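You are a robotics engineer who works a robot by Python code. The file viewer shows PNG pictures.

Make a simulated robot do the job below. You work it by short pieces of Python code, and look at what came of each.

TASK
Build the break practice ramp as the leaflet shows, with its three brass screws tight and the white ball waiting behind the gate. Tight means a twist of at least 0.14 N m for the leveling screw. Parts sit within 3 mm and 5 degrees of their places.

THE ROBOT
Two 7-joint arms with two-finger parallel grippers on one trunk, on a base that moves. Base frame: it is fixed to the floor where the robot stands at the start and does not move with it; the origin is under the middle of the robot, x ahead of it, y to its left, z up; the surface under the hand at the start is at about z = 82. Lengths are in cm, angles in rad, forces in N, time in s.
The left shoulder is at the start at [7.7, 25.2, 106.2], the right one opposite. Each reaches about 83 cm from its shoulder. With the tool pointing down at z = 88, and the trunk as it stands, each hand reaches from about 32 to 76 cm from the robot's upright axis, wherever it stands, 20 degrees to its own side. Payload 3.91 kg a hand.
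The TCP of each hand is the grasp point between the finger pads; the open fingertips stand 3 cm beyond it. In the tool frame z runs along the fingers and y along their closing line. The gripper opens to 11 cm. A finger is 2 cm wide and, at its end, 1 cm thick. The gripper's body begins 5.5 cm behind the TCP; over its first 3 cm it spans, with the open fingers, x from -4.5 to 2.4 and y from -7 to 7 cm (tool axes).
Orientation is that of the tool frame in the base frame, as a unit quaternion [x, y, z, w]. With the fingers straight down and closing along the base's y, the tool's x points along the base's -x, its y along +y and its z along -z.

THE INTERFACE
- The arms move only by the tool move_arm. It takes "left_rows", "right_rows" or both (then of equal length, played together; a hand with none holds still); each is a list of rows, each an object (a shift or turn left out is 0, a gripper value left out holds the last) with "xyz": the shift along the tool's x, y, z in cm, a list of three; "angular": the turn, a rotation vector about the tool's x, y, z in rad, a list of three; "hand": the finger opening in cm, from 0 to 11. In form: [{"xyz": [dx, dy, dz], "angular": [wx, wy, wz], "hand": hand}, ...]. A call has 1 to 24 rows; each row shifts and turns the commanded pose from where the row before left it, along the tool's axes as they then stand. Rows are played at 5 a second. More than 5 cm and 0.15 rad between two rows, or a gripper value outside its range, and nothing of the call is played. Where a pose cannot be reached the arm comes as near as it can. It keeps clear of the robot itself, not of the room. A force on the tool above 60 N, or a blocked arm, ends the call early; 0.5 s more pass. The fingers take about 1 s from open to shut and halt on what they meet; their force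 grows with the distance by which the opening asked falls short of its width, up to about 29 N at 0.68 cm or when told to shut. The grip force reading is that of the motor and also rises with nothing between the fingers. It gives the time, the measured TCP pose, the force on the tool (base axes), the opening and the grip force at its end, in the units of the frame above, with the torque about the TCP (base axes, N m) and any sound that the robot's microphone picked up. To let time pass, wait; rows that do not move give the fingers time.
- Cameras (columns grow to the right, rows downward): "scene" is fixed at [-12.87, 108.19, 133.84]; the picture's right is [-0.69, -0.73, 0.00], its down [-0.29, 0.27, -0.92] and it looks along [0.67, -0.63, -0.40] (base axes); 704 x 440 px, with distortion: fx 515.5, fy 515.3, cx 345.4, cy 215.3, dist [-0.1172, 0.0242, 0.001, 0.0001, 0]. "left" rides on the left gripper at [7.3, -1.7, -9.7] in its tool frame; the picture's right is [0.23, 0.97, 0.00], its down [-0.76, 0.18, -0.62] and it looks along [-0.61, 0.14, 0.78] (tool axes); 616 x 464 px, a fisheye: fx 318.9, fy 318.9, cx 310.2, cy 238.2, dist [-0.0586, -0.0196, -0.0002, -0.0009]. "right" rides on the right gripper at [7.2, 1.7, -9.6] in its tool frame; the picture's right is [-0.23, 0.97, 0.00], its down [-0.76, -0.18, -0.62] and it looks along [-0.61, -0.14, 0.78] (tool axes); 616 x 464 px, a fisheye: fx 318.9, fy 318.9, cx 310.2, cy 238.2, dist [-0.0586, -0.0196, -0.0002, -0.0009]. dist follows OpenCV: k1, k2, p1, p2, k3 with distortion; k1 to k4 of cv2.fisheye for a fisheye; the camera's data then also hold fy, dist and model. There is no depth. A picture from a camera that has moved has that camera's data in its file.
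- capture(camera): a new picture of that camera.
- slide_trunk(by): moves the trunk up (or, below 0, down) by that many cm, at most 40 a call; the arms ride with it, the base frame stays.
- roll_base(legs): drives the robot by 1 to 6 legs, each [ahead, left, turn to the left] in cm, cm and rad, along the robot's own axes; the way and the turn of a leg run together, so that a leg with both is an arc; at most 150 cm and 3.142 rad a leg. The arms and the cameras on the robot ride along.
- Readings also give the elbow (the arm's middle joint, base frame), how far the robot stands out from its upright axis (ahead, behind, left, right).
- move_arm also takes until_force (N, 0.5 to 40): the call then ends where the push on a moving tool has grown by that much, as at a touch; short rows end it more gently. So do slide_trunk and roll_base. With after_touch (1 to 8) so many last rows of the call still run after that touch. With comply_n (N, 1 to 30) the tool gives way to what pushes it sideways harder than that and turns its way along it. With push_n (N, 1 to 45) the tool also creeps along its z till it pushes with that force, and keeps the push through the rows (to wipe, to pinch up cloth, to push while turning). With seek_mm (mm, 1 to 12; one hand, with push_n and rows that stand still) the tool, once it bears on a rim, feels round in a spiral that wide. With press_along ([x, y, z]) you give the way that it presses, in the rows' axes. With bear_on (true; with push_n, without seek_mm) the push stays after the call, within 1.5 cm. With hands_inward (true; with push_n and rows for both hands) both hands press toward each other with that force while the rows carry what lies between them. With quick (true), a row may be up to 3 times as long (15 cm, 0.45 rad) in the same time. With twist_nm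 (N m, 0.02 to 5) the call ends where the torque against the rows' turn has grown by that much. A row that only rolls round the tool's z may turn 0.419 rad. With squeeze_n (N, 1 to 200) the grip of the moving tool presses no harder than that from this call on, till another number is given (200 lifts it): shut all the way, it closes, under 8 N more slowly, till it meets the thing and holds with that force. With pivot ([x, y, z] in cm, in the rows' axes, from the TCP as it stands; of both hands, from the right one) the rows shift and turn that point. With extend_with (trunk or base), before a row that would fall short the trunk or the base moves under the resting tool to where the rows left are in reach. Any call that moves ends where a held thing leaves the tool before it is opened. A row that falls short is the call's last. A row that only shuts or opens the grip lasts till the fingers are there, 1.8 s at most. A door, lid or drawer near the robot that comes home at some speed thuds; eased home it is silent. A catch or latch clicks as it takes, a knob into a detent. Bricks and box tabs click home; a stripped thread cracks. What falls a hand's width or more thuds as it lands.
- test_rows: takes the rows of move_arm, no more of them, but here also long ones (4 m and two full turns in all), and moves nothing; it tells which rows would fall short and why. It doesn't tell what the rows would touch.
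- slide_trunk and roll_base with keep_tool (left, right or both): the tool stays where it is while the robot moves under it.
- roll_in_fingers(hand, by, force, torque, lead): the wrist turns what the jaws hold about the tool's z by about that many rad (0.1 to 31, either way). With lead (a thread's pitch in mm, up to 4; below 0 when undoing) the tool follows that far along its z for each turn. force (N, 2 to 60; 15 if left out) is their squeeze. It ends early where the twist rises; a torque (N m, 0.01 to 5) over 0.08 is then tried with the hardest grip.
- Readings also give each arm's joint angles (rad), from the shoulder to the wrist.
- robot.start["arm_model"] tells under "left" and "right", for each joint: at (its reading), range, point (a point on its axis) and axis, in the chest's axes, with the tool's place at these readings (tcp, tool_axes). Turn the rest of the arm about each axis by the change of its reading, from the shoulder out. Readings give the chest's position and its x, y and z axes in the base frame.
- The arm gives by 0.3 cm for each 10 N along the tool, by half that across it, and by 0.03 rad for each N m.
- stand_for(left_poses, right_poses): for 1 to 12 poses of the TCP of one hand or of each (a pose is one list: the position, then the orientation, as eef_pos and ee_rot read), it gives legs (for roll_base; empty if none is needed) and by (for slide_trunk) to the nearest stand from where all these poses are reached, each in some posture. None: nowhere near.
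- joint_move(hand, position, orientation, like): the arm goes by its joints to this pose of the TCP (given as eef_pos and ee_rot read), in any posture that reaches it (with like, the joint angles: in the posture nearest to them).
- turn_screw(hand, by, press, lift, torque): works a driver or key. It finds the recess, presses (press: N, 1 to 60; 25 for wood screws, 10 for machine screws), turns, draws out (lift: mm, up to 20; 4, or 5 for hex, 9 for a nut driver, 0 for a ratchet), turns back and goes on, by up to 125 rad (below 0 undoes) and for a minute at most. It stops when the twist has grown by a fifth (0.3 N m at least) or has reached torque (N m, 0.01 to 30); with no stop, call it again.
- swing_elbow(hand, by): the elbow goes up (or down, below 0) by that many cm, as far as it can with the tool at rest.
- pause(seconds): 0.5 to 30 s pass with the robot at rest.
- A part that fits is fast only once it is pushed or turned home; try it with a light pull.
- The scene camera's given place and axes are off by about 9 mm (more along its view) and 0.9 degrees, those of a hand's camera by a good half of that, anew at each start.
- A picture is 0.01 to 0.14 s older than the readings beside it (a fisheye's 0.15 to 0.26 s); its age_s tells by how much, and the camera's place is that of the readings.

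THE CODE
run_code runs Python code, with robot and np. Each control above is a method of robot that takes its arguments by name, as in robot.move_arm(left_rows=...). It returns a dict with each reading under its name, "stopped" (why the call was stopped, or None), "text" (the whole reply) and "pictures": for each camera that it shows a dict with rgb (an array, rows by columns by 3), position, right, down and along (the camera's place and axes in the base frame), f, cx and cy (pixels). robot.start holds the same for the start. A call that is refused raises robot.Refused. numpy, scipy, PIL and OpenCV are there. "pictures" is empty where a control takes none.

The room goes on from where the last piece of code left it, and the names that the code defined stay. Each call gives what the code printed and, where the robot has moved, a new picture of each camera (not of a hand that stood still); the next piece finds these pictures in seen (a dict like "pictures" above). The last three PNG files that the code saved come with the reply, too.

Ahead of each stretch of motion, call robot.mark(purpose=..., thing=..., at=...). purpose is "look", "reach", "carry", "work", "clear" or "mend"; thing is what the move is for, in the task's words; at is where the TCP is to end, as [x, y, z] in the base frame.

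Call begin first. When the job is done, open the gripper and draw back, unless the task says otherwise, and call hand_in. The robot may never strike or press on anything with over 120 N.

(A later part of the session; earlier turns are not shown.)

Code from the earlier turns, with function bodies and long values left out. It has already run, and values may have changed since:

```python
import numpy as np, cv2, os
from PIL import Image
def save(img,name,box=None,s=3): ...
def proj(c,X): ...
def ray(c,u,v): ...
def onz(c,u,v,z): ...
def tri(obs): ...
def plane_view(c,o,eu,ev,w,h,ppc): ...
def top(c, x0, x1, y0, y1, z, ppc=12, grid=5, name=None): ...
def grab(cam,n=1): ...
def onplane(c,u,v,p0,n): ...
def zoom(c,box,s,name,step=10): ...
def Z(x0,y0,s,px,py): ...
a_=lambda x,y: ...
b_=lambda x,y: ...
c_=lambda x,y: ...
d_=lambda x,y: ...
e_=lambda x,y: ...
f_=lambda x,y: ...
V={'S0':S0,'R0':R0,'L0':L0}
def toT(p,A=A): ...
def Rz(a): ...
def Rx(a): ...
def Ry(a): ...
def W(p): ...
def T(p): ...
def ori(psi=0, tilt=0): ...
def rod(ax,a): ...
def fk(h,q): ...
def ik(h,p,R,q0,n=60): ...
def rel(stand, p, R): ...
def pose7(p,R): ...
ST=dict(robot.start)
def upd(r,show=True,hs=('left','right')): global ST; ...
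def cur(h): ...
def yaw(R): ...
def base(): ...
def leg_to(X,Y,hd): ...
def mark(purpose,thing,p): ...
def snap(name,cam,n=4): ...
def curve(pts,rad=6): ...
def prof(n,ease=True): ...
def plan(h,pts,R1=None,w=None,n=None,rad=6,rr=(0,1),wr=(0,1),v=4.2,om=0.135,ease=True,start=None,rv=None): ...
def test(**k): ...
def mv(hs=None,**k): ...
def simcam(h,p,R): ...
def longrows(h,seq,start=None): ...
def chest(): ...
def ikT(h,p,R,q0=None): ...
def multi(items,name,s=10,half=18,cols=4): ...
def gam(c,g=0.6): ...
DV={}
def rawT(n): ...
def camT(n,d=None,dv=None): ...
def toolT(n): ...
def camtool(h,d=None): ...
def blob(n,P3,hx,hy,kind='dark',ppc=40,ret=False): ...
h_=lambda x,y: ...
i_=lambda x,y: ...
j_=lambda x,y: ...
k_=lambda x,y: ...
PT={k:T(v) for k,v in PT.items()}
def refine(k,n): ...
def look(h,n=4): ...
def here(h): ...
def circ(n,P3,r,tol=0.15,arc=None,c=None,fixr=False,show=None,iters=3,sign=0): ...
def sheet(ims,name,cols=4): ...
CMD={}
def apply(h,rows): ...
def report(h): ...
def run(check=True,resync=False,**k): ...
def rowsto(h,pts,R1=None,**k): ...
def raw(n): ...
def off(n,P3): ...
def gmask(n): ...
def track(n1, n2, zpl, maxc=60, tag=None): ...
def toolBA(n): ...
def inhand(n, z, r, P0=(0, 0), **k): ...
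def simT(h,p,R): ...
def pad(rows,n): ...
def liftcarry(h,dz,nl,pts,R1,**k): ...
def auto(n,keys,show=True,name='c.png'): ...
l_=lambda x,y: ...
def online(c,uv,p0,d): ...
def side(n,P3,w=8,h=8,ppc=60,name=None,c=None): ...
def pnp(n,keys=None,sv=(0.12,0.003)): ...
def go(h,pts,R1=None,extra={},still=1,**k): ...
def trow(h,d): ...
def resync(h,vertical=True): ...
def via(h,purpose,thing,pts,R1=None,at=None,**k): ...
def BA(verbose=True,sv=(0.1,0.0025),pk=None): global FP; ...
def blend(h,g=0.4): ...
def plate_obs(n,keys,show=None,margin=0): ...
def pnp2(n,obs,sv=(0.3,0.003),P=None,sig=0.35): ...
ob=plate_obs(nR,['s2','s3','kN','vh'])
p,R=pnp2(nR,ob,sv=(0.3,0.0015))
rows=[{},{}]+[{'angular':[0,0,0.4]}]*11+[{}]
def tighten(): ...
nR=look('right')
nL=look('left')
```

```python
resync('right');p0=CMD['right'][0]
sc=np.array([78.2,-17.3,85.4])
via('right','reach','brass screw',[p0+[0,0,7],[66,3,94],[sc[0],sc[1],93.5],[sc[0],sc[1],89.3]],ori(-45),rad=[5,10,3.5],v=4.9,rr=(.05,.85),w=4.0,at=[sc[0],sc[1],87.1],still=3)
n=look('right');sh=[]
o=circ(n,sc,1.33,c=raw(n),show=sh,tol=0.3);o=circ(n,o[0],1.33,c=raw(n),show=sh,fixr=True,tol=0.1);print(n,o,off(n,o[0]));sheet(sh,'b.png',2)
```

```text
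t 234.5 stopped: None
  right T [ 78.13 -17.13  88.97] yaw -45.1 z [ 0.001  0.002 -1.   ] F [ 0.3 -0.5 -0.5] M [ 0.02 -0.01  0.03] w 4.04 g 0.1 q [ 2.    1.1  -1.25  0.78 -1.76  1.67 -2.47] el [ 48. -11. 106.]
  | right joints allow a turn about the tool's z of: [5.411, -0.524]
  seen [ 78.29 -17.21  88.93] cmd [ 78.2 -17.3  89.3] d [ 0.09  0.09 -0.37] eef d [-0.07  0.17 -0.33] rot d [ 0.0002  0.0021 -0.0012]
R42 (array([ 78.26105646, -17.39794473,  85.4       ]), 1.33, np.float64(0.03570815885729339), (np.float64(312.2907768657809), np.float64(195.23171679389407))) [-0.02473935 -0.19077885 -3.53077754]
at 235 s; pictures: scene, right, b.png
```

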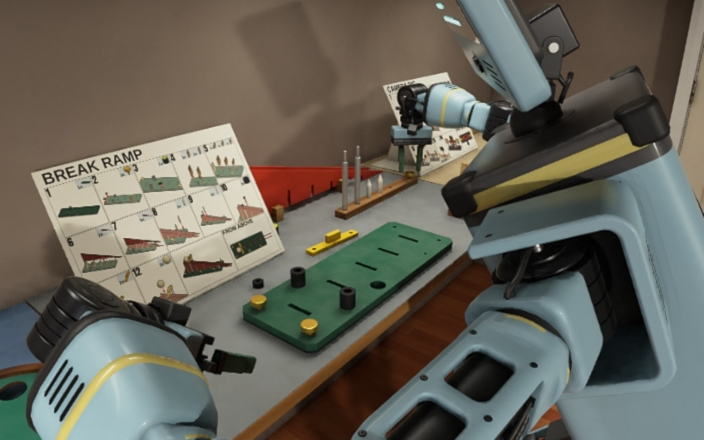

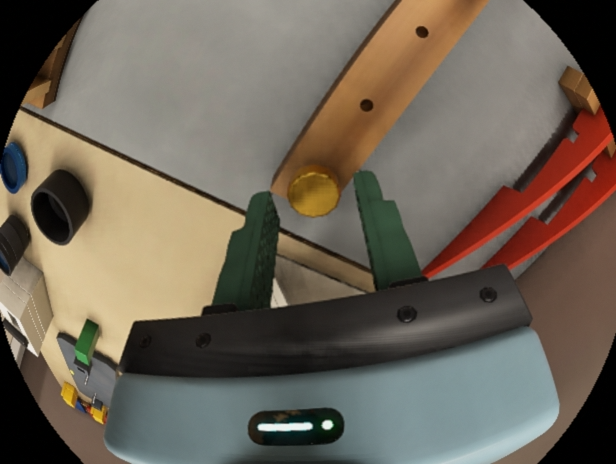

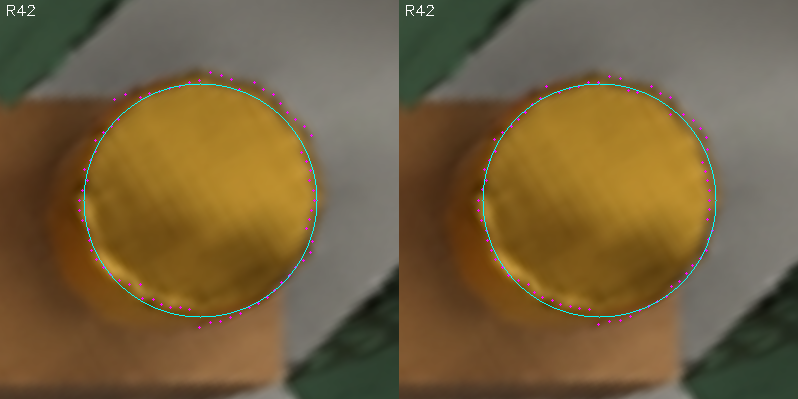

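```python
blend('right',0.5)
run(right_rows=[trow('right',[-0.02,-0.08,-0.5]),dict(trow('right',[0,-0.05,-0.7]),hand=3.6),trow('right',[0,0,-0.45]),trow('right',[0,0,-0.15]),{},{}],check=False)
n=look('right');sh=[];o=inhand(n,1.7,1.33,show=sh,tol=0.25,fixr=True);o=inhand(n,1.7,1.33,P0=o[0][:2],show=sh,fixr=True,tol=0.1);print(n,o)
if abs(o[0][0]+0.04)<0.15 and abs(o[0][1]+0.04)<0.2:
    run(right_rows=[{'hand':0}],check=False)
    n=look('right');print(n,inhand(n,1.7,1.33,show=sh,fixr=True,tol=0.1))
sheet(sh,'b.png',3)
```

```text
t 235.8 stopped: None
  right T [ 78.1  -17.21  87.18] yaw -45.1 z [-0.002  0.001 -1.   ] F [ 0.2 -0.5  0.1] M [-0.01 -0.01 -0.04] w 3.63 g 0.0 q [ 1.98  1.11 -1.24  0.79 -1.75  1.66 -2.47] el [ 48. -11. 104.]
  | right joints allow a turn about the tool's z of: [5.411, -0.524]
  seen [ 78.22 -17.23  87.21] cmd [ 78.19 -17.3   87.15] d [0.04 0.06 0.06] eef d [-0.08  0.08  0.03] rot d [ 0.0002 -0.001   0.001 ]
R43 (array([-0.01207655,  0.07603698,  1.7       ]), 1.33, np.float64(0.019920057744882258))
t 236.4 stopped: None
  right T [ 78.11 -17.2   87.19] yaw -45.1 z [-0.002  0.001 -1.   ] F [-0.2  0.3 -0.4] M [-0.02 -0.03  0.  ] w 2.69 g 28.6 q [ 1.98  1.11 -1.24  0.79 -1.75  1.66 -2.47] el [ 48. -11. 104.]
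  | right joints allow a turn about the tool's z of: [5.411, -0.524]
  seen [ 78.23 -17.23  87.22] cmd [ 78.19 -17.3   87.15] d [0.04 0.06 0.07] eef d [-0.08  0.09  0.04] rot d [ 0.0002 -0.0011  0.0011]
R44 (array([-0.01939519,  0.01662591,  1.7       ]), 1.33, np.float64(0.015202629878757534))
at 236 s; pictures: scene, right, b.png
```

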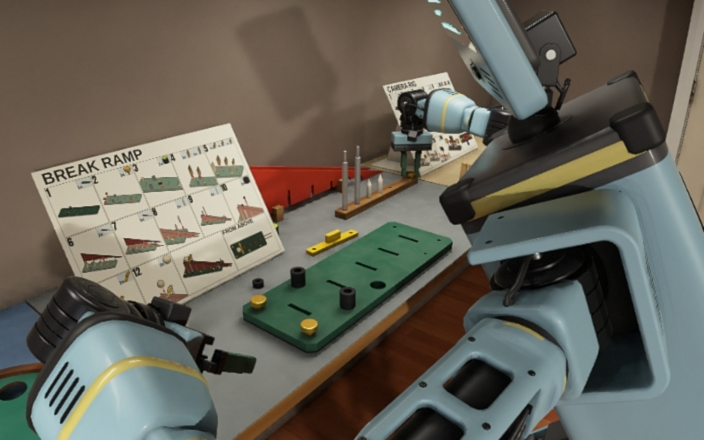

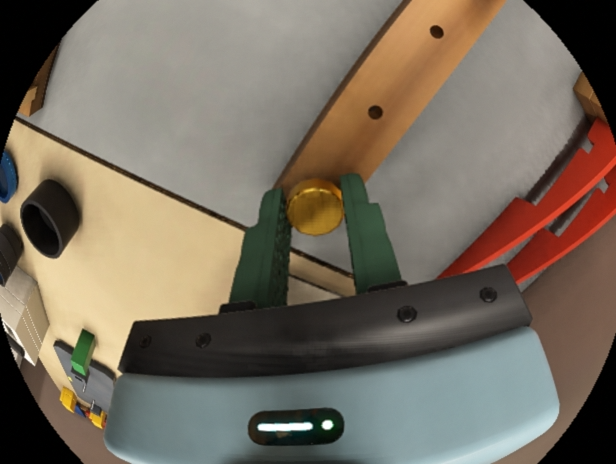

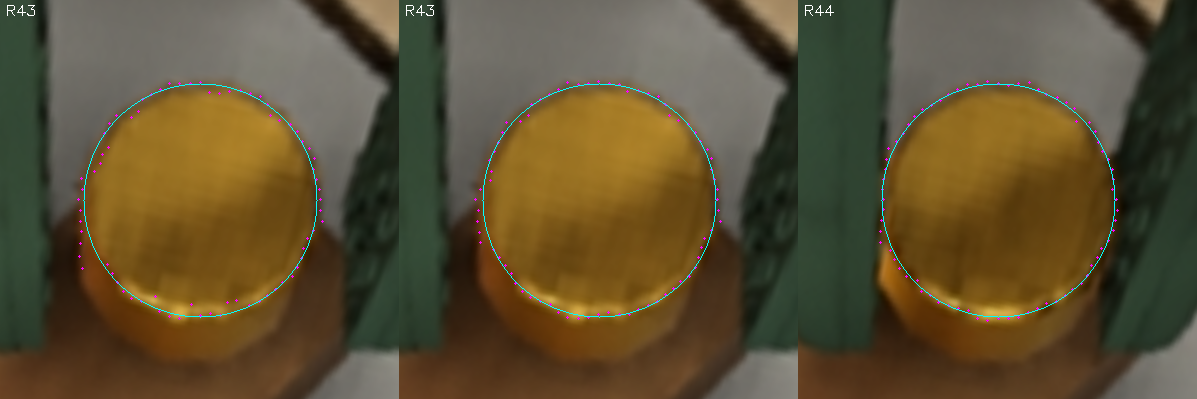

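```python
blend('right',0.4);p0=CMD['right'][0];hC=PT['hC']+[-0.1,0,0]
print(ikT('right',hC+[0,0,4],ori(30)))
rR,ps=liftcarry('right',2.6,3,[p0+[0,0,8],[64,3,95],[hC[0],hC[1],94.5],[hC[0],hC[1],89.5]],ori(30),rad=[4,10,4],v=4.4)
print(len(rR))
mark('carry','brass screw',[hC[0],hC[1],88])
run(right_rows=pad(rR,min(24,len(rR)+3)))
nR=look('right');nL=look('left');DV[nL]=DV['L15'].copy();print(nR,nL)
ob=plate_obs(nR,['s3','s4','s5','pF','pN','vh'],show='c.png');p,R=pnp2(nR,ob);print('hole in tool',(R.T@(PT['hC']-p)).round(2),inhand(nR,1.7,1.33,fixr=True,tol=0.1))
side(nL,PT['hC']+[0,0,1.5],7,6,120,'a.png');zoom(gam(V[nR]),(250,130,390,260),6,'b.png')
```

```text
(array([ 2.14,  1.01, -1.54,  2.48, -1.54,  1.59, -1.96]), np.float64(0.0), np.float64(0.03), array([ 51.,  -8., 106.]))
19
t 240.9 stopped: None
  right T [49.26 22.52 89.69] yaw 30.1 z [ 0.002  0.    -1.   ] F [-0.1 -0.5 -0.5] M [-0.01  0.01 -0.03] w 2.69 g 29.2 q [ 1.95  0.99 -1.28  2.48 -1.52  1.74 -1.96] el [ 51.  -8. 104.]
  | right joints allow a turn about the tool's z of: [4.887, -1.047]
  seen [49.32 22.5  89.67] cmd [49.5  22.59 89.5 ] d [-0.18 -0.09  0.17] eef d [-0.24 -0.07  0.19] rot d [ 0.0006 -0.0052  0.0019]
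R45 L46
pnp R45 {'pF': [0.1, -0.1], 'pN': [-0.0, -0.0], 'vh': [-0.0, 0.1]} 
 tool [49.49 22.37 89.53] z [ 0.0046  0.0013 -1.    ] yaw 30.05 raw [49.32 22.5  89.67] yaw 30.11
hole in tool [-0.18  0.14  5.65] (array([ 0.03123333, -0.05072309,  1.7       ]), 1.33, np.float64(0.0354667237094205))
at 241 s; pictures: scene, right, c.png, a.png, b.png
```

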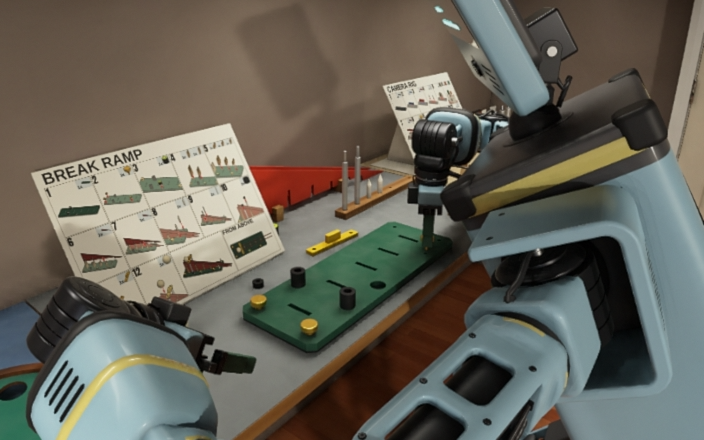

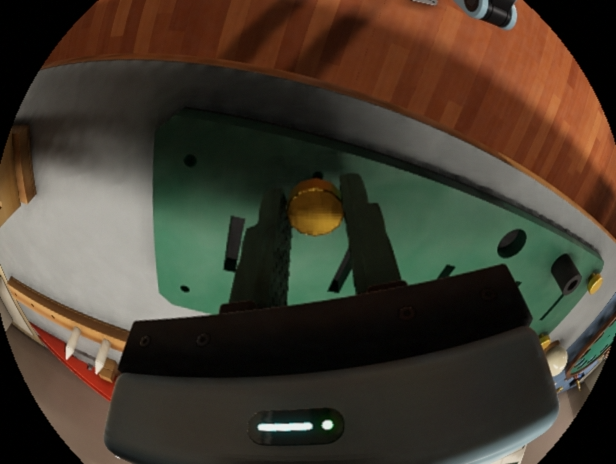

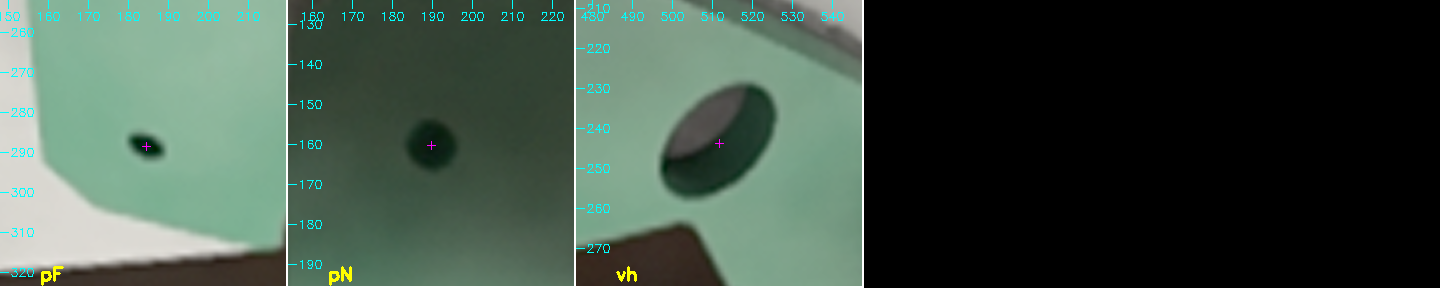

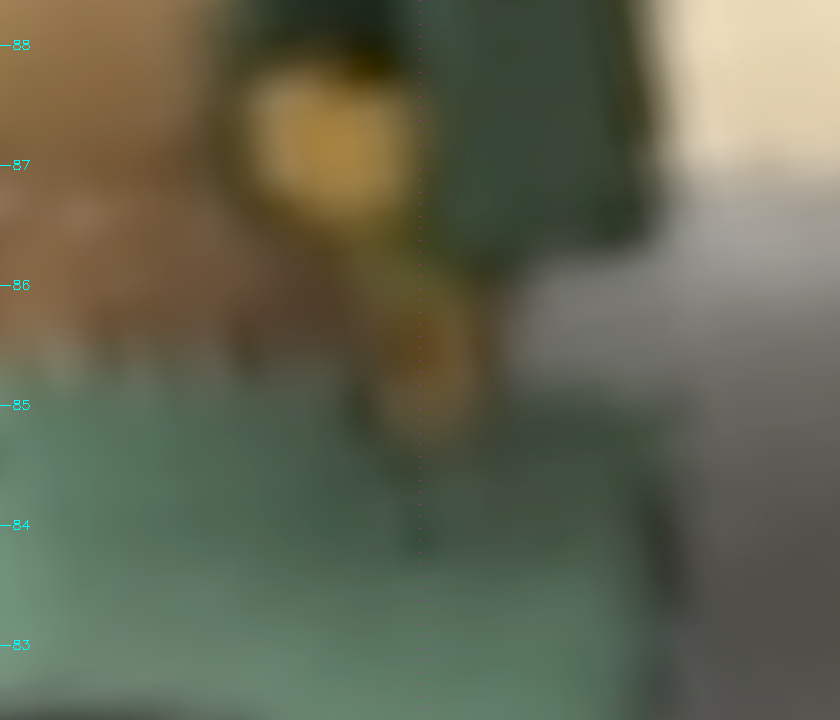

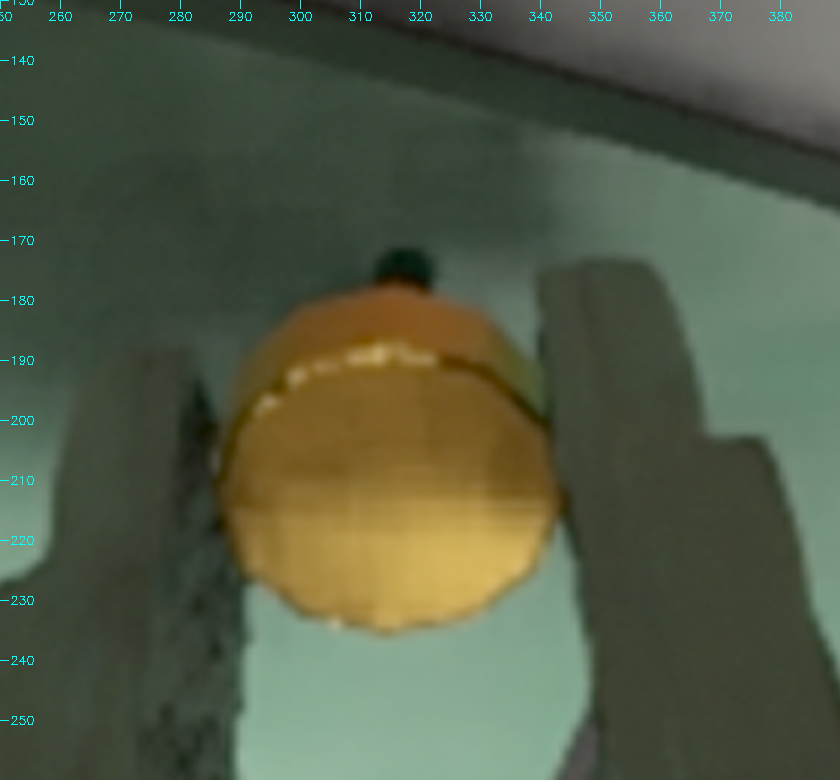

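```python
ob['hC']=(317.3,175.6);p,R=pnp2(nR,ob);print((R.T@(PT['hC']-p)).round(2))
mark('work','brass screw (set into its hole)',[49.5,22.6,87.8])
rows=[trow('right',[0.03,0.1,-0.2]),trow('right',[0.02,0.06,-0.25]),trow('right',[0,0,-0.25])]+[trow('right',[0,0,-0.15])]*9
r=run(right_rows=rows,until_force=4,check=False)
nR=look('right')
ob=plate_obs(nR,['pF','pN','vh']);p,R=pnp2(nR,ob);print((R.T@(PT['hC']-p)).round(2))
```

```text
pnp R45 {'pF': [0.0, -0.1], 'pN': [-0.0, -0.1], 'vh': [0.0, -0.0], 'hC': [-0.1, 0.2]} 
 tool [49.5  22.37 89.53] z [ 0.0043  0.0015 -1.    ] yaw 30.05 raw [49.32 22.5  89.67] yaw 30.11
[-0.17  0.15  5.65]
t 243.7 stopped: stopped in row 11 (right hand): the force on the tool changed by as much as was asked; the commanded pose now lies on the row's line, as far along as the tool got
  right T [49.51 22.65 88.02] yaw 30.1 z [ 0.001  0.004 -1.   ] F [ 0.1  3.5 -1.3] M [ 0.08 -0.05 -0.01] w 2.69 g 28.7 q [ 1.91  0.99 -1.3   2.49 -1.58  1.71 -1.96] el [ 51.  -8. 103.]
  | right joints allow a turn about the tool's z of: [4.887, -1.047]
  | stopped in row 11 (right hand): the force on the tool changed by as much as was asked; the commanded pose now lies on the row's line, as far along as the tool got
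  seen [49.36 22.63 88.01] cmd [49.55 22.75 87.45] d [-0.18 -0.12  0.56] eef d [-0.03 -0.1   0.57] rot d [ 0.0056 -0.001   0.0008]
pnp R47 {'pN': [-0.0, 0.0]} 
 tool [49.41 22.61 88.04] z [ 0.0011  0.0055 -1.    ] yaw 30.05 raw [49.36 22.63 88.01] yaw 30.05
[-0.14 -0.13  4.17]
at 244 s; pictures: scene, right
```

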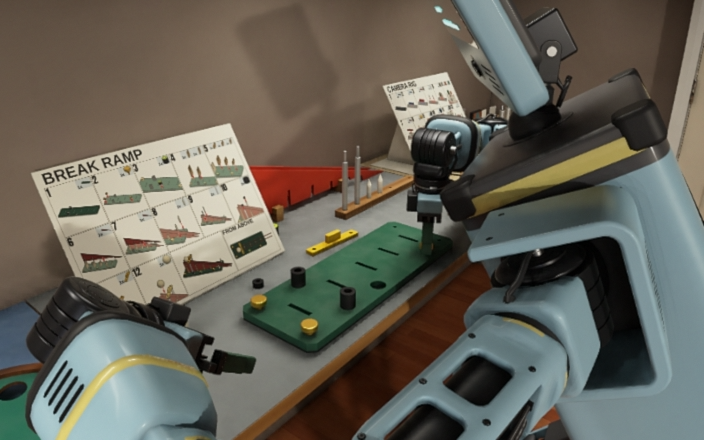

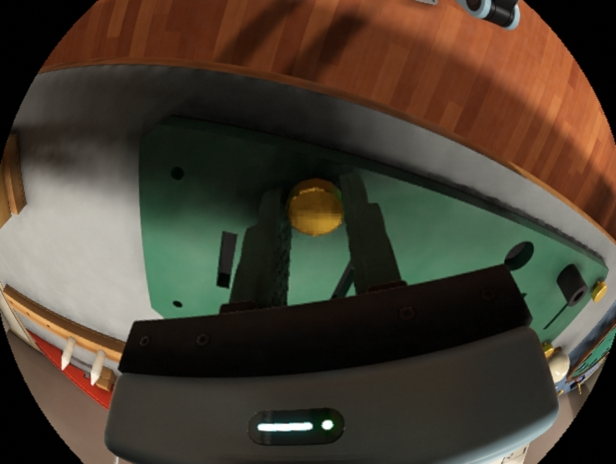

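```python
mark('work','brass screw (start the thread)',[49.5,22.6,87.8])
rows=[trow('right',[0,0.06,0]),{}]+[{'angular':[0,0,0.4]}]*11+[{}]
r=run(right_rows=rows,push_n=5,twist_nm=0.12)
nL=look('left');DV[nL]=DV['L15'].copy();nS=snap('S1','scene')
side(nL,PT['hC']+[0,0,1.5],7,6,120,'a.png')
```

```text
t 247.8 stopped: stopped in row 13 (right hand): the arm was blocked (forearm on something outside); the commanded pose is now the measured one
  right T [49.56 22.62 88.02] yaw 164.3 z [ 0.011 -0.004 -1.   ] F [-3.9  1.3 -3.1] M [0.01 0.28 0.05] w 2.69 g 29.2 q [ 1.77  0.97 -1.16  2.49 -1.62  1.8   1.97] el [ 50.  -8. 100.]
  | right joints allow a turn about the tool's z of: [1.047, -4.887]
  | the right forearm leant on something, up to 62 N
  | hardest press of base, trunk or arm so far: 59 N
  | stops so far: 1
  | stopped in row 13 (right hand): the arm was blocked (forearm on something outside); the commanded pose is now the measured one
  seen [49.52 22.66 87.84] cmd [49.44 22.7  88.02] d [ 0.08 -0.05 -0.17] eef d [ 0.12 -0.08  0.  ] rot d [-0.0034 -0.0112  0.4594]
at 248 s; hardest press of base, trunk or arm so far: 59 N; pictures: scene, right, a.png
```

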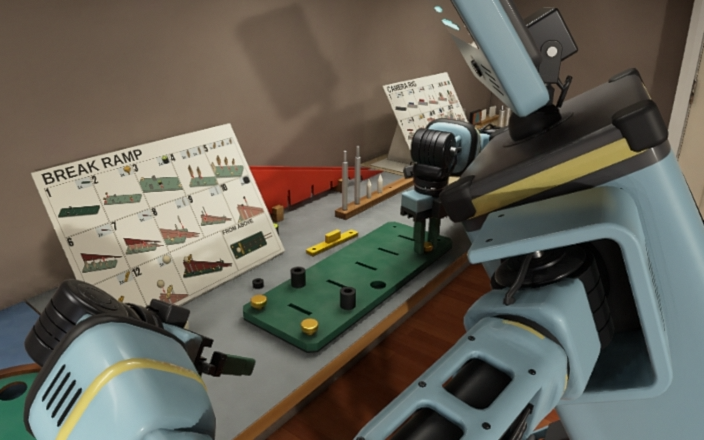

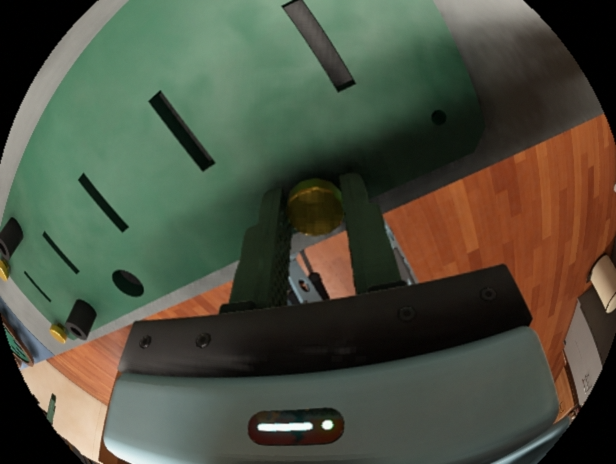

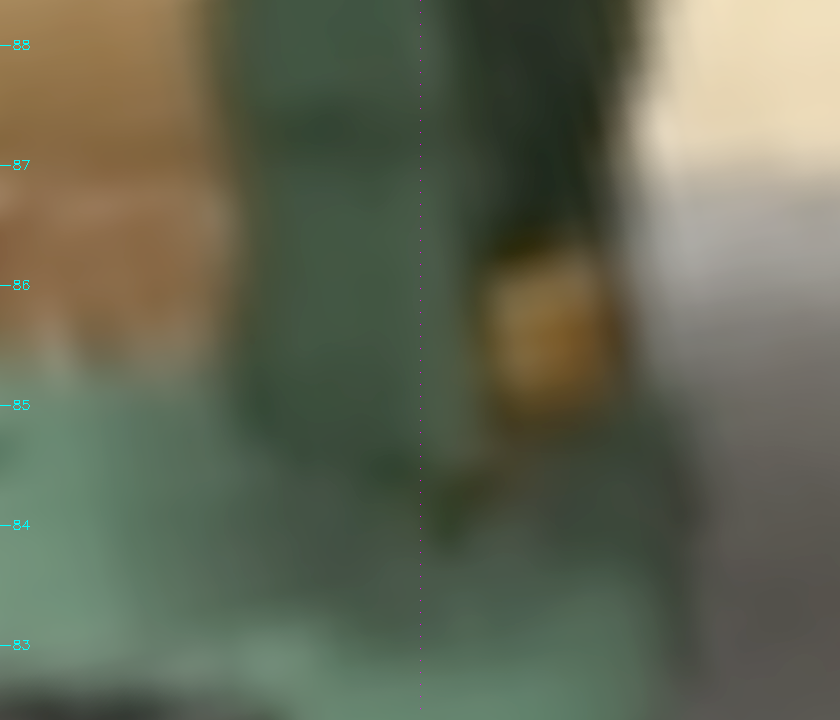

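```python
mark('mend','brass screw (raise the elbow clear of the rib rack)',cur('right')[0])
mv(right_rows=[{'hand':3.6}])
r=upd(robot.swing_elbow(hand='right',by=20),hs=['right'])
nR=look('right');nL=look('left');DV[nL]=DV['L15'].copy();S2=snap('S2','scene')
Image.fromarray(np.hstack([zoom(V['L15'],(200,170,280,250),8,None),zoom(V[nL],(200,170,280,250),8,None)])).save('a.png')
```

```text
t 248.8 stopped: None
  right T [49.69 22.59 87.95] yaw 164.3 z [ 0.016  0.001 -1.   ] F [-0.8  0.5 -0.2] M [0. 0. 0.] w 3.59 g 0.1 q [ 1.77  0.97 -1.15  2.48 -1.62  1.8   1.97] el [ 50.  -8. 100.]
  | right joints allow a turn about the tool's z of: [1.047, -4.887]
  | the right forearm leant on something, up to 59 N
  | hardest press of base, trunk or arm so far: 59 N
  | stops so far: 1
t 251.2 stopped: None
  right T [49.8  22.51 87.92] yaw 164.3 z [ 0.012 -0.001 -1.   ] F [-0.1 -0.1  1.2] M [-0.02  0.02  0.  ] w 3.59 g 0.1 q [ 2.81  0.86 -2.28  2.49 -1.45  1.14  1.95] el [ 49.  -6. 119.]
  | the right forearm leant on something, up to 38 N
  | hardest press of base, trunk or arm so far: 59 N
  | stops so far: 1
at 251 s; hardest press of base, trunk or arm so far: 59 N; pictures: scene, right, a.png
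```

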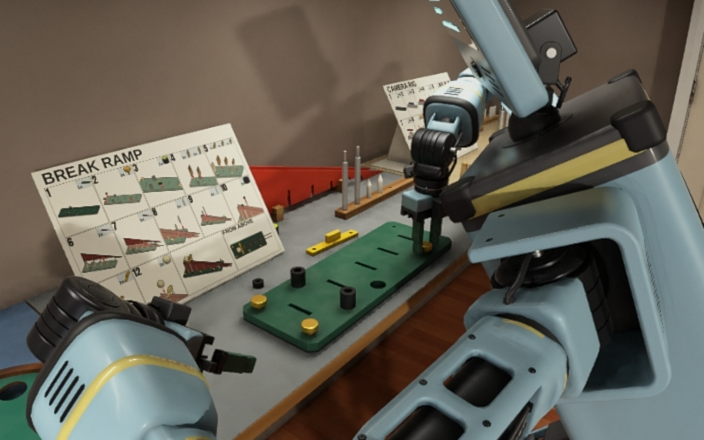

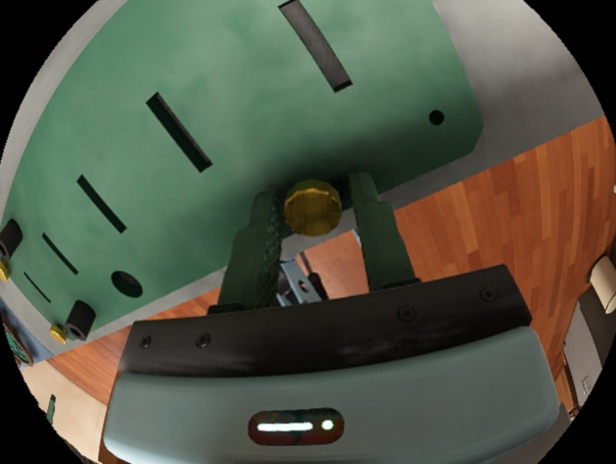

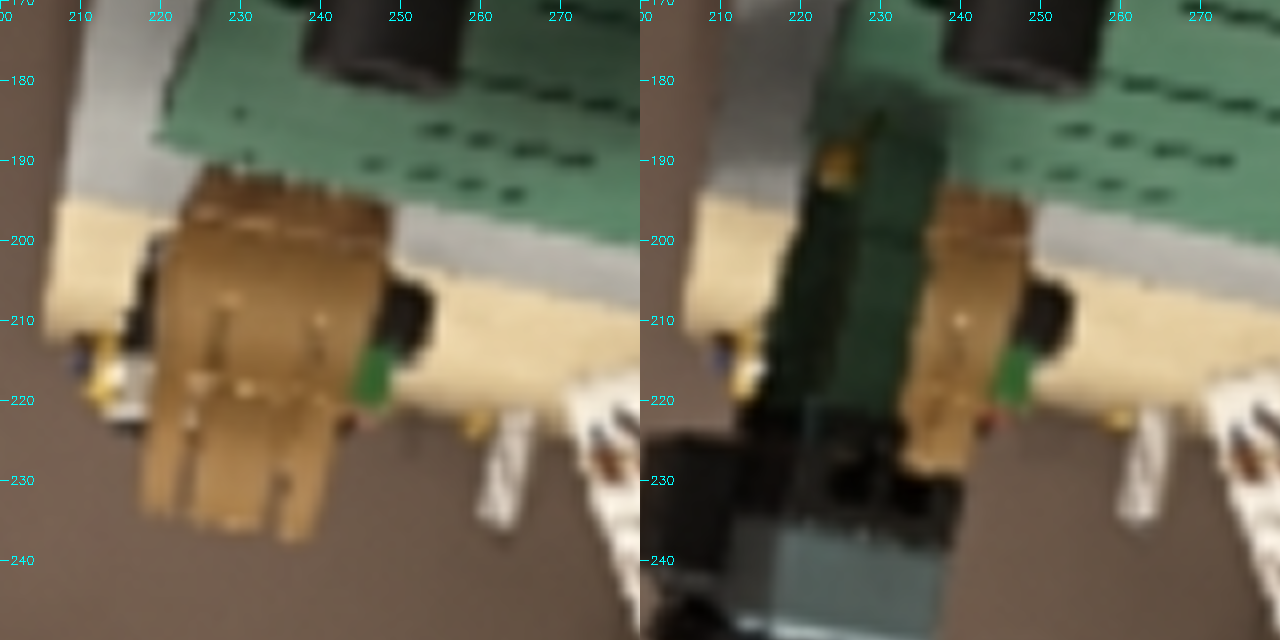

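```python
resync('right',False);sh=[]
o=inhand(nR,1.85,1.33,P0=(-0.1,-0.1),fixr=True,tol=0.15,show=sh);print(o);sheet(sh,'b.png',1)
p,R=CMD['right'];tg=p+R@[o[0][0]+0.08,o[0][1]+0.03,0]+[0.03,0,-0.1]
mark('work','brass screw (tighten)',[49.5,22.6,87.5])
go('right',[tg],ori(yaw(R)),n=2)
r=upd(robot.roll_in_fingers(hand='right',by=8.1,force=15,torque=0.2,lead=0.8),hs=['right'])
```

```text
(array([-0.13811384, -0.15655167,  1.85      ]), 1.33, np.float64(0.04382406340112466))
t 251.9 stopped: None
  right T [49.62 22.5  87.85] yaw 164.3 z [ 0.     0.002 -1.   ] F [-0.   1.2  0.5] M [-0.01 -0.02  0.  ] w 3.59 g 0.0 q [ 2.77  0.88 -2.25  2.48 -1.45  1.17  1.94] el [ 50.  -6. 118.]
  | right joints allow a turn about the tool's z of: [1.047, -4.887]
  | hardest press of base, trunk or arm so far: 59 N
  | stops so far: 1
  seen [49.49 22.47 87.6 ] cmd [49.66 22.59 87.78] d [-0.18 -0.12 -0.17] eef d [-0.04 -0.09  0.07] rot d [-0.0008  0.0007 -0.0006]
t 285.7 stopped: None
  right T [49.76 22.62 87.65] yaw -120.0 z [-0.005  0.011 -1.   ] F [-0.4 -0.   0.6] M [ 0.    0.   -0.04] w 4.19 g 0.0 q [ 1.86  0.99 -1.25  2.48 -1.59  1.73  0.64] el [ 50.  -8. 101.]
  | hardest press of base, trunk or arm so far: 59 N
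  | stops so far: 1
  | fingers rolled: 8.098
  | strokes: 4
at 286 s; hardest press of base, trunk or arm so far: 59 N; pictures: scene, right, b.png
```

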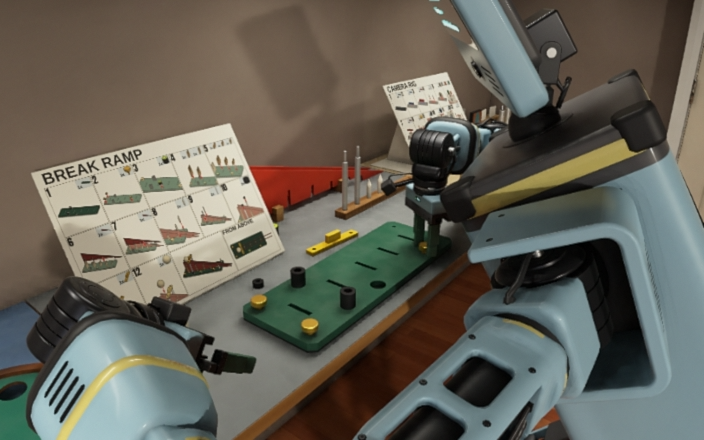

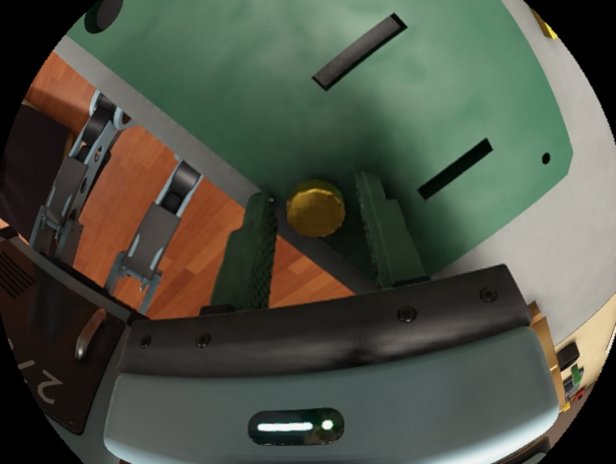

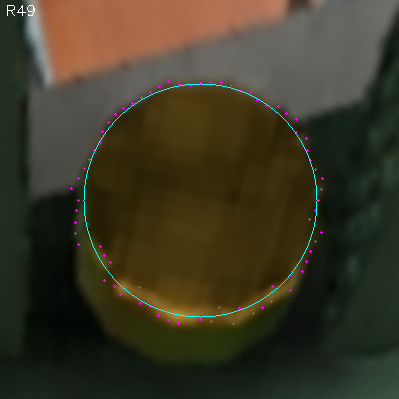

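```python
mark('mend','brass screw (raise the trunk so the elbow clears the rib rack)',cur('right')[0])
r=upd(robot.slide_trunk(by=12,keep_tool='both'))
print(chest(),ST['trunk travel left (down, up)'],base())
nR=look('right');sh=[]
o=inhand(nR,1.85,1.33,P0=(0,0),fixr=True,tol=0.3,show=sh);o=inhand(nR,1.85,1.33,P0=o[0][:2],fixr=True,tol=0.1,show=sh);print(o);sheet(sh,'b.png',2)
```

```text
t 288.2 stopped: None
  left T [48.92 78.91 93.8 ] yaw -78.9 z [ 0.147 -0.752 -0.643] F [-0.4 -0.2  0.4] M [ 0.02 -0.01 -0.01] w 10.99 g 0.0 q [ 1.4   1.23 -1.26  1.59  2.29 -1.2  -1.52] el [ 16.  94. 112.]
  right T [49.57 22.56 87.46] yaw -120.1 z [-0.007  0.01  -1.   ] F [0.4 0.  0.5] M [0.   0.01 0.01] w 4.19 g 0.0 q [ 1.5   0.96 -1.52  2.29 -1.96  1.49  0.52] el [ 47.  -8. 110.]
  | hardest press of base, trunk or arm so far: 59 N
  | stops so far: 1
(array([ 14.61215051,  36.6123416 , 119.52      ]), array([[ 0.90857772, -0.22285616,  0.35331848],
       [ 0.2076849 ,  0.9748481 ,  0.08076332],
       [-0.3625    ,  0.        ,  0.932     ]])) [-44.6, 6.9] (np.float64(11.74169987991235), np.float64(35.807783845556074), np.float64(12.699438419840458))
(array([-2.30289290e-01, -1.37371206e-03,  1.85000000e+00]), 1.33, np.float64(0.03985050386248956))
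at 288 s; hardest press of base, trunk or arm so far: 59 N; pictures: scene, b.png
```

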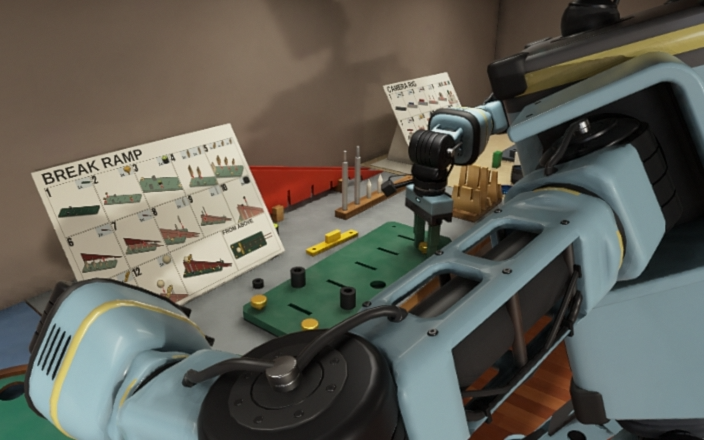

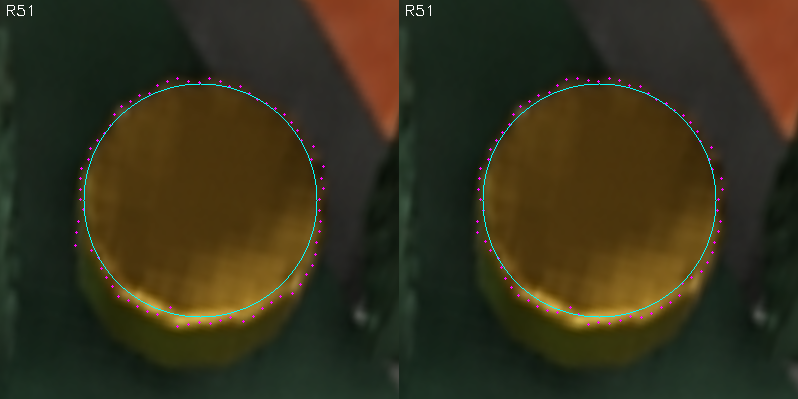

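```python
resync('right',False);resync('left',False)
p,R=CMD['right'];tg=p+R[:,2]*2+[0,0,2.18]
mark('work','brass screw (tighten)',[49.5,22.6,87.4])
go('right',[tg],ori(yaw(R)),n=2,still=0)
r=upd(robot.roll_in_fingers(hand='right',by=8.1,force=15,torque=0.2,lead=0.8),hs=['right'])
```

```text
t 288.9 stopped: None
  right T [49.73 22.76 87.75] yaw -119.9 z [ 0.004 -0.003 -1.   ] F [ 0.7  0.9 -0.1] M [0.03 0.02 0.04] w 4.19 g 0.1 q [ 1.51  0.95 -1.52  2.3  -1.96  1.52  0.53] el [ 47.  -8. 110.]
  | right joints allow a turn about the tool's z of: [2.618, -3.665]
  | hardest press of base, trunk or arm so far: 59 N
  | stops so far: 1
  seen [49.7  22.58 87.78] cmd [49.53 22.53 87.64] d [0.17 0.04 0.13] eef d [0.2  0.22 0.11] rot d [-0.0039 -0.0029  0.0014]
t 315.6 stopped: None
  right T [49.57 22.69 87.63] yaw 135.9 z [ 0.004 -0.015 -1.   ] F [-1.1  0.8 -0.4] M [-0.01  0.01  0.  ] w 4.19 g 0.1 q [ 0.95  0.8  -0.88  2.3  -2.14  1.88  2.16] el [42. -6. 99.]
  | hardest press of base, trunk or arm so far: 59 N
  | stops so far: 1
  | fingers rolled: 8.098
  | strokes: 4
at 316 s; hardest press of base, trunk or arm so far: 59 N; pictures: scene, right
```

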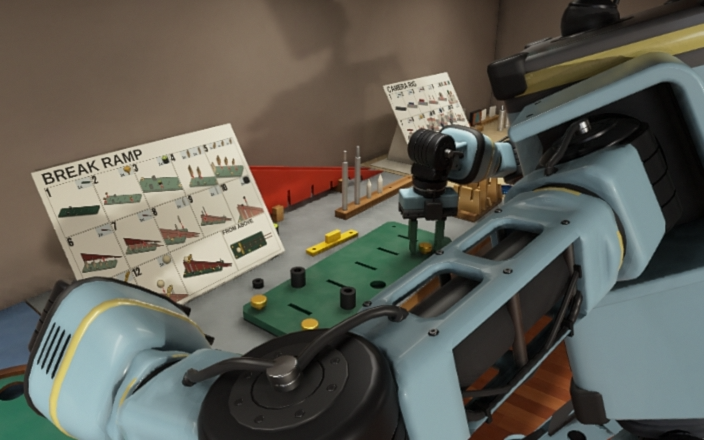

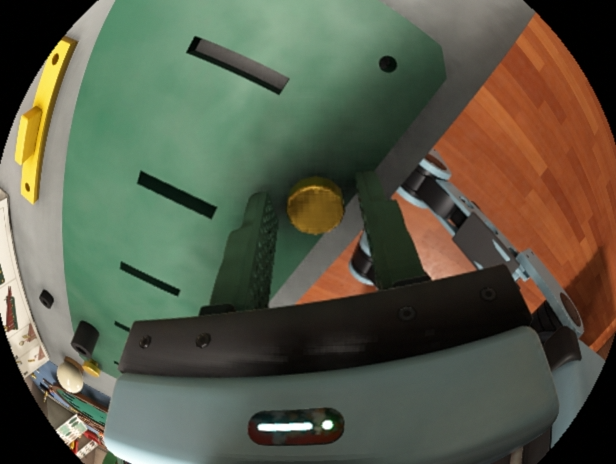

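```python
r=upd(robot.roll_in_fingers(hand='right',by=10,force=15,torque=0.2,lead=0.8),hs=['right'])
nR=look('right');nL=look('left');print(nR,nL)
```

```text
t 346.2 stopped: the twist at the wrist rose to the torque asked for
  right T [49.57 22.62 87.47] yaw -113.9 z [ 0.013 -0.007 -1.   ] F [0.5 0.  0. ] M [0.01 0.01 0.01] w 4.19 g 0.1 q [ 1.11  0.89 -1.08  2.3  -2.08  1.75  0.31] el [ 43.  -7. 103.]
  | hardest press of base, trunk or arm so far: 59 N
  | stops so far: 1
  | fingers rolled: 5.061
  | strokes: 4
  | stopped: the twist at the wrist rose to the torque asked for
R52 L53
at 346 s; hardest press of base, trunk or arm so far: 59 N; pictures: scene, right
```

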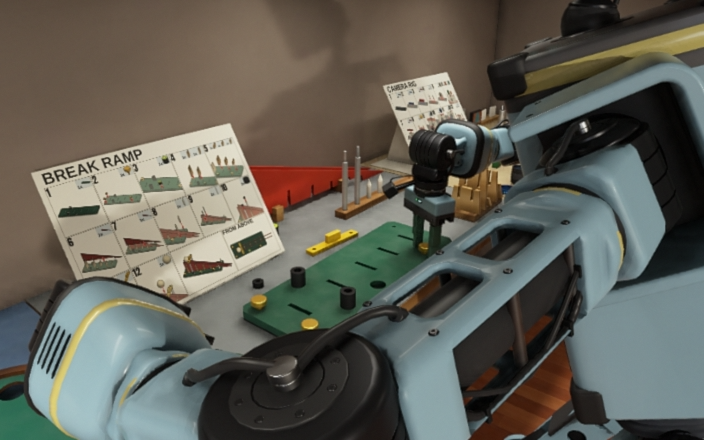

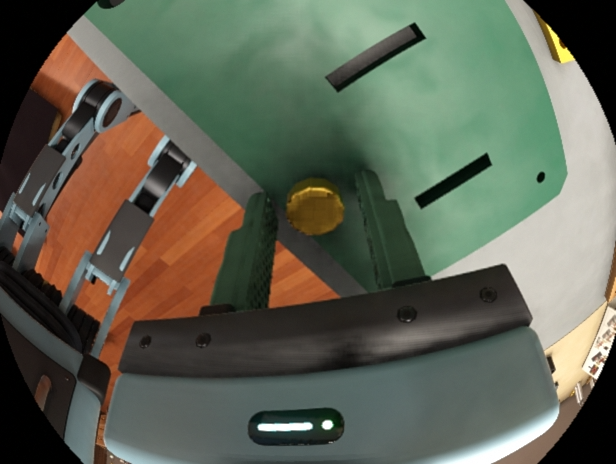

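```python
def vview(n,X,y0,y1,z0,z1,ppc=22,c=None,g=0.8):
    c=camT(n) if c is None else c
    im=plane_view(c,[X,y1,z1],[0,-1,0],[0,0,-1],y1-y0,z1-z0,ppc);im=(255*(im/255.)**g).astype(np.uint8)
    for y in range(int(np.ceil(y0/2)*2),int(y1)+1,2):
        q=int(round((y1-y)*ppc));cv2.line(im,(q,0),(q,6),(0,255,255),1);cv2.putText(im,str(y),(q-8,18),0,.38,(0,255,255),1)
        for z in range(int(np.ceil(z0/2)*2),int(z1)+1,2):cv2.circle(im,(q,int(round((z1-z)*ppc))),0,(0,255,255),-1)
    for z in range(int(np.ceil(z0/2)*2),int(z1)+1,2):
        r=int(round((z1-z)*ppc));cv2.putText(im,str(z),(2,r+4),0,.38,(0,255,255),1)
    cv2.putText(im,str(n),(40,40),0,.6,(255,255,0),1);return im
def hview(n,z,x0,x1,y0,y1,ppc=22,c=None,g=0.8,st=2):
    c=camT(n) if c is None else c
    im=plane_view(c,[x1,y1,z],[0,-1,0],[-1,0,0],y1-y0,x1-x0,ppc);im=(255*(im/255.)**g).astype(np.uint8)
    for y in range(int(np.ceil(y0/st)*st),int(y1)+1,st):
        q=int(round((y1-y)*ppc));cv2.line(im,(q,0),(q,6),(0,255,255),1);cv2.putText(im,str(y),(q-8,18),0,.38,(0,255,255),1)
        for x in range(int(np.ceil(x0/st)*st),int(x1)+1,st):cv2.circle(im,(q,int(round((x1-x)*ppc))),0,(0,255,255),-1)
    for x in range(int(np.ceil(x0/st)*st),int(x1)+1,st):
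        r=int(round((x1-x)*ppc));cv2.putText(im,str(x),(2,r+4),0,.38,(0,255,255),1)
    cv2.putText(im,str(n),(40,40),0,.6,(255,255,0),1);return im
print({k:PT[k].round(2) for k in('f2','f4','f3','f13')})
Image.fromarray(np.vstack([vview(n_,90.2,-26,44,80,100) for n_ in('S0','R1','R2b')])).save('a.png')
Image.fromarray(np.vstack([hview(n_,82,70,104,-26,44) for n_ in('R1','S0')])).save('b.png')
```

```text
{'f2': array([90.24,  1.52, 85.32]), 'f4': array([90.28, -0.67, 85.24]), 'f3': array([88.91,  1.48, 81.6 ]), 'f13': array([89.06, -0.68, 81.49])}
at 346 s; hardest press of base, trunk or arm so far: 59 N; pictures: a.png, b.png
```

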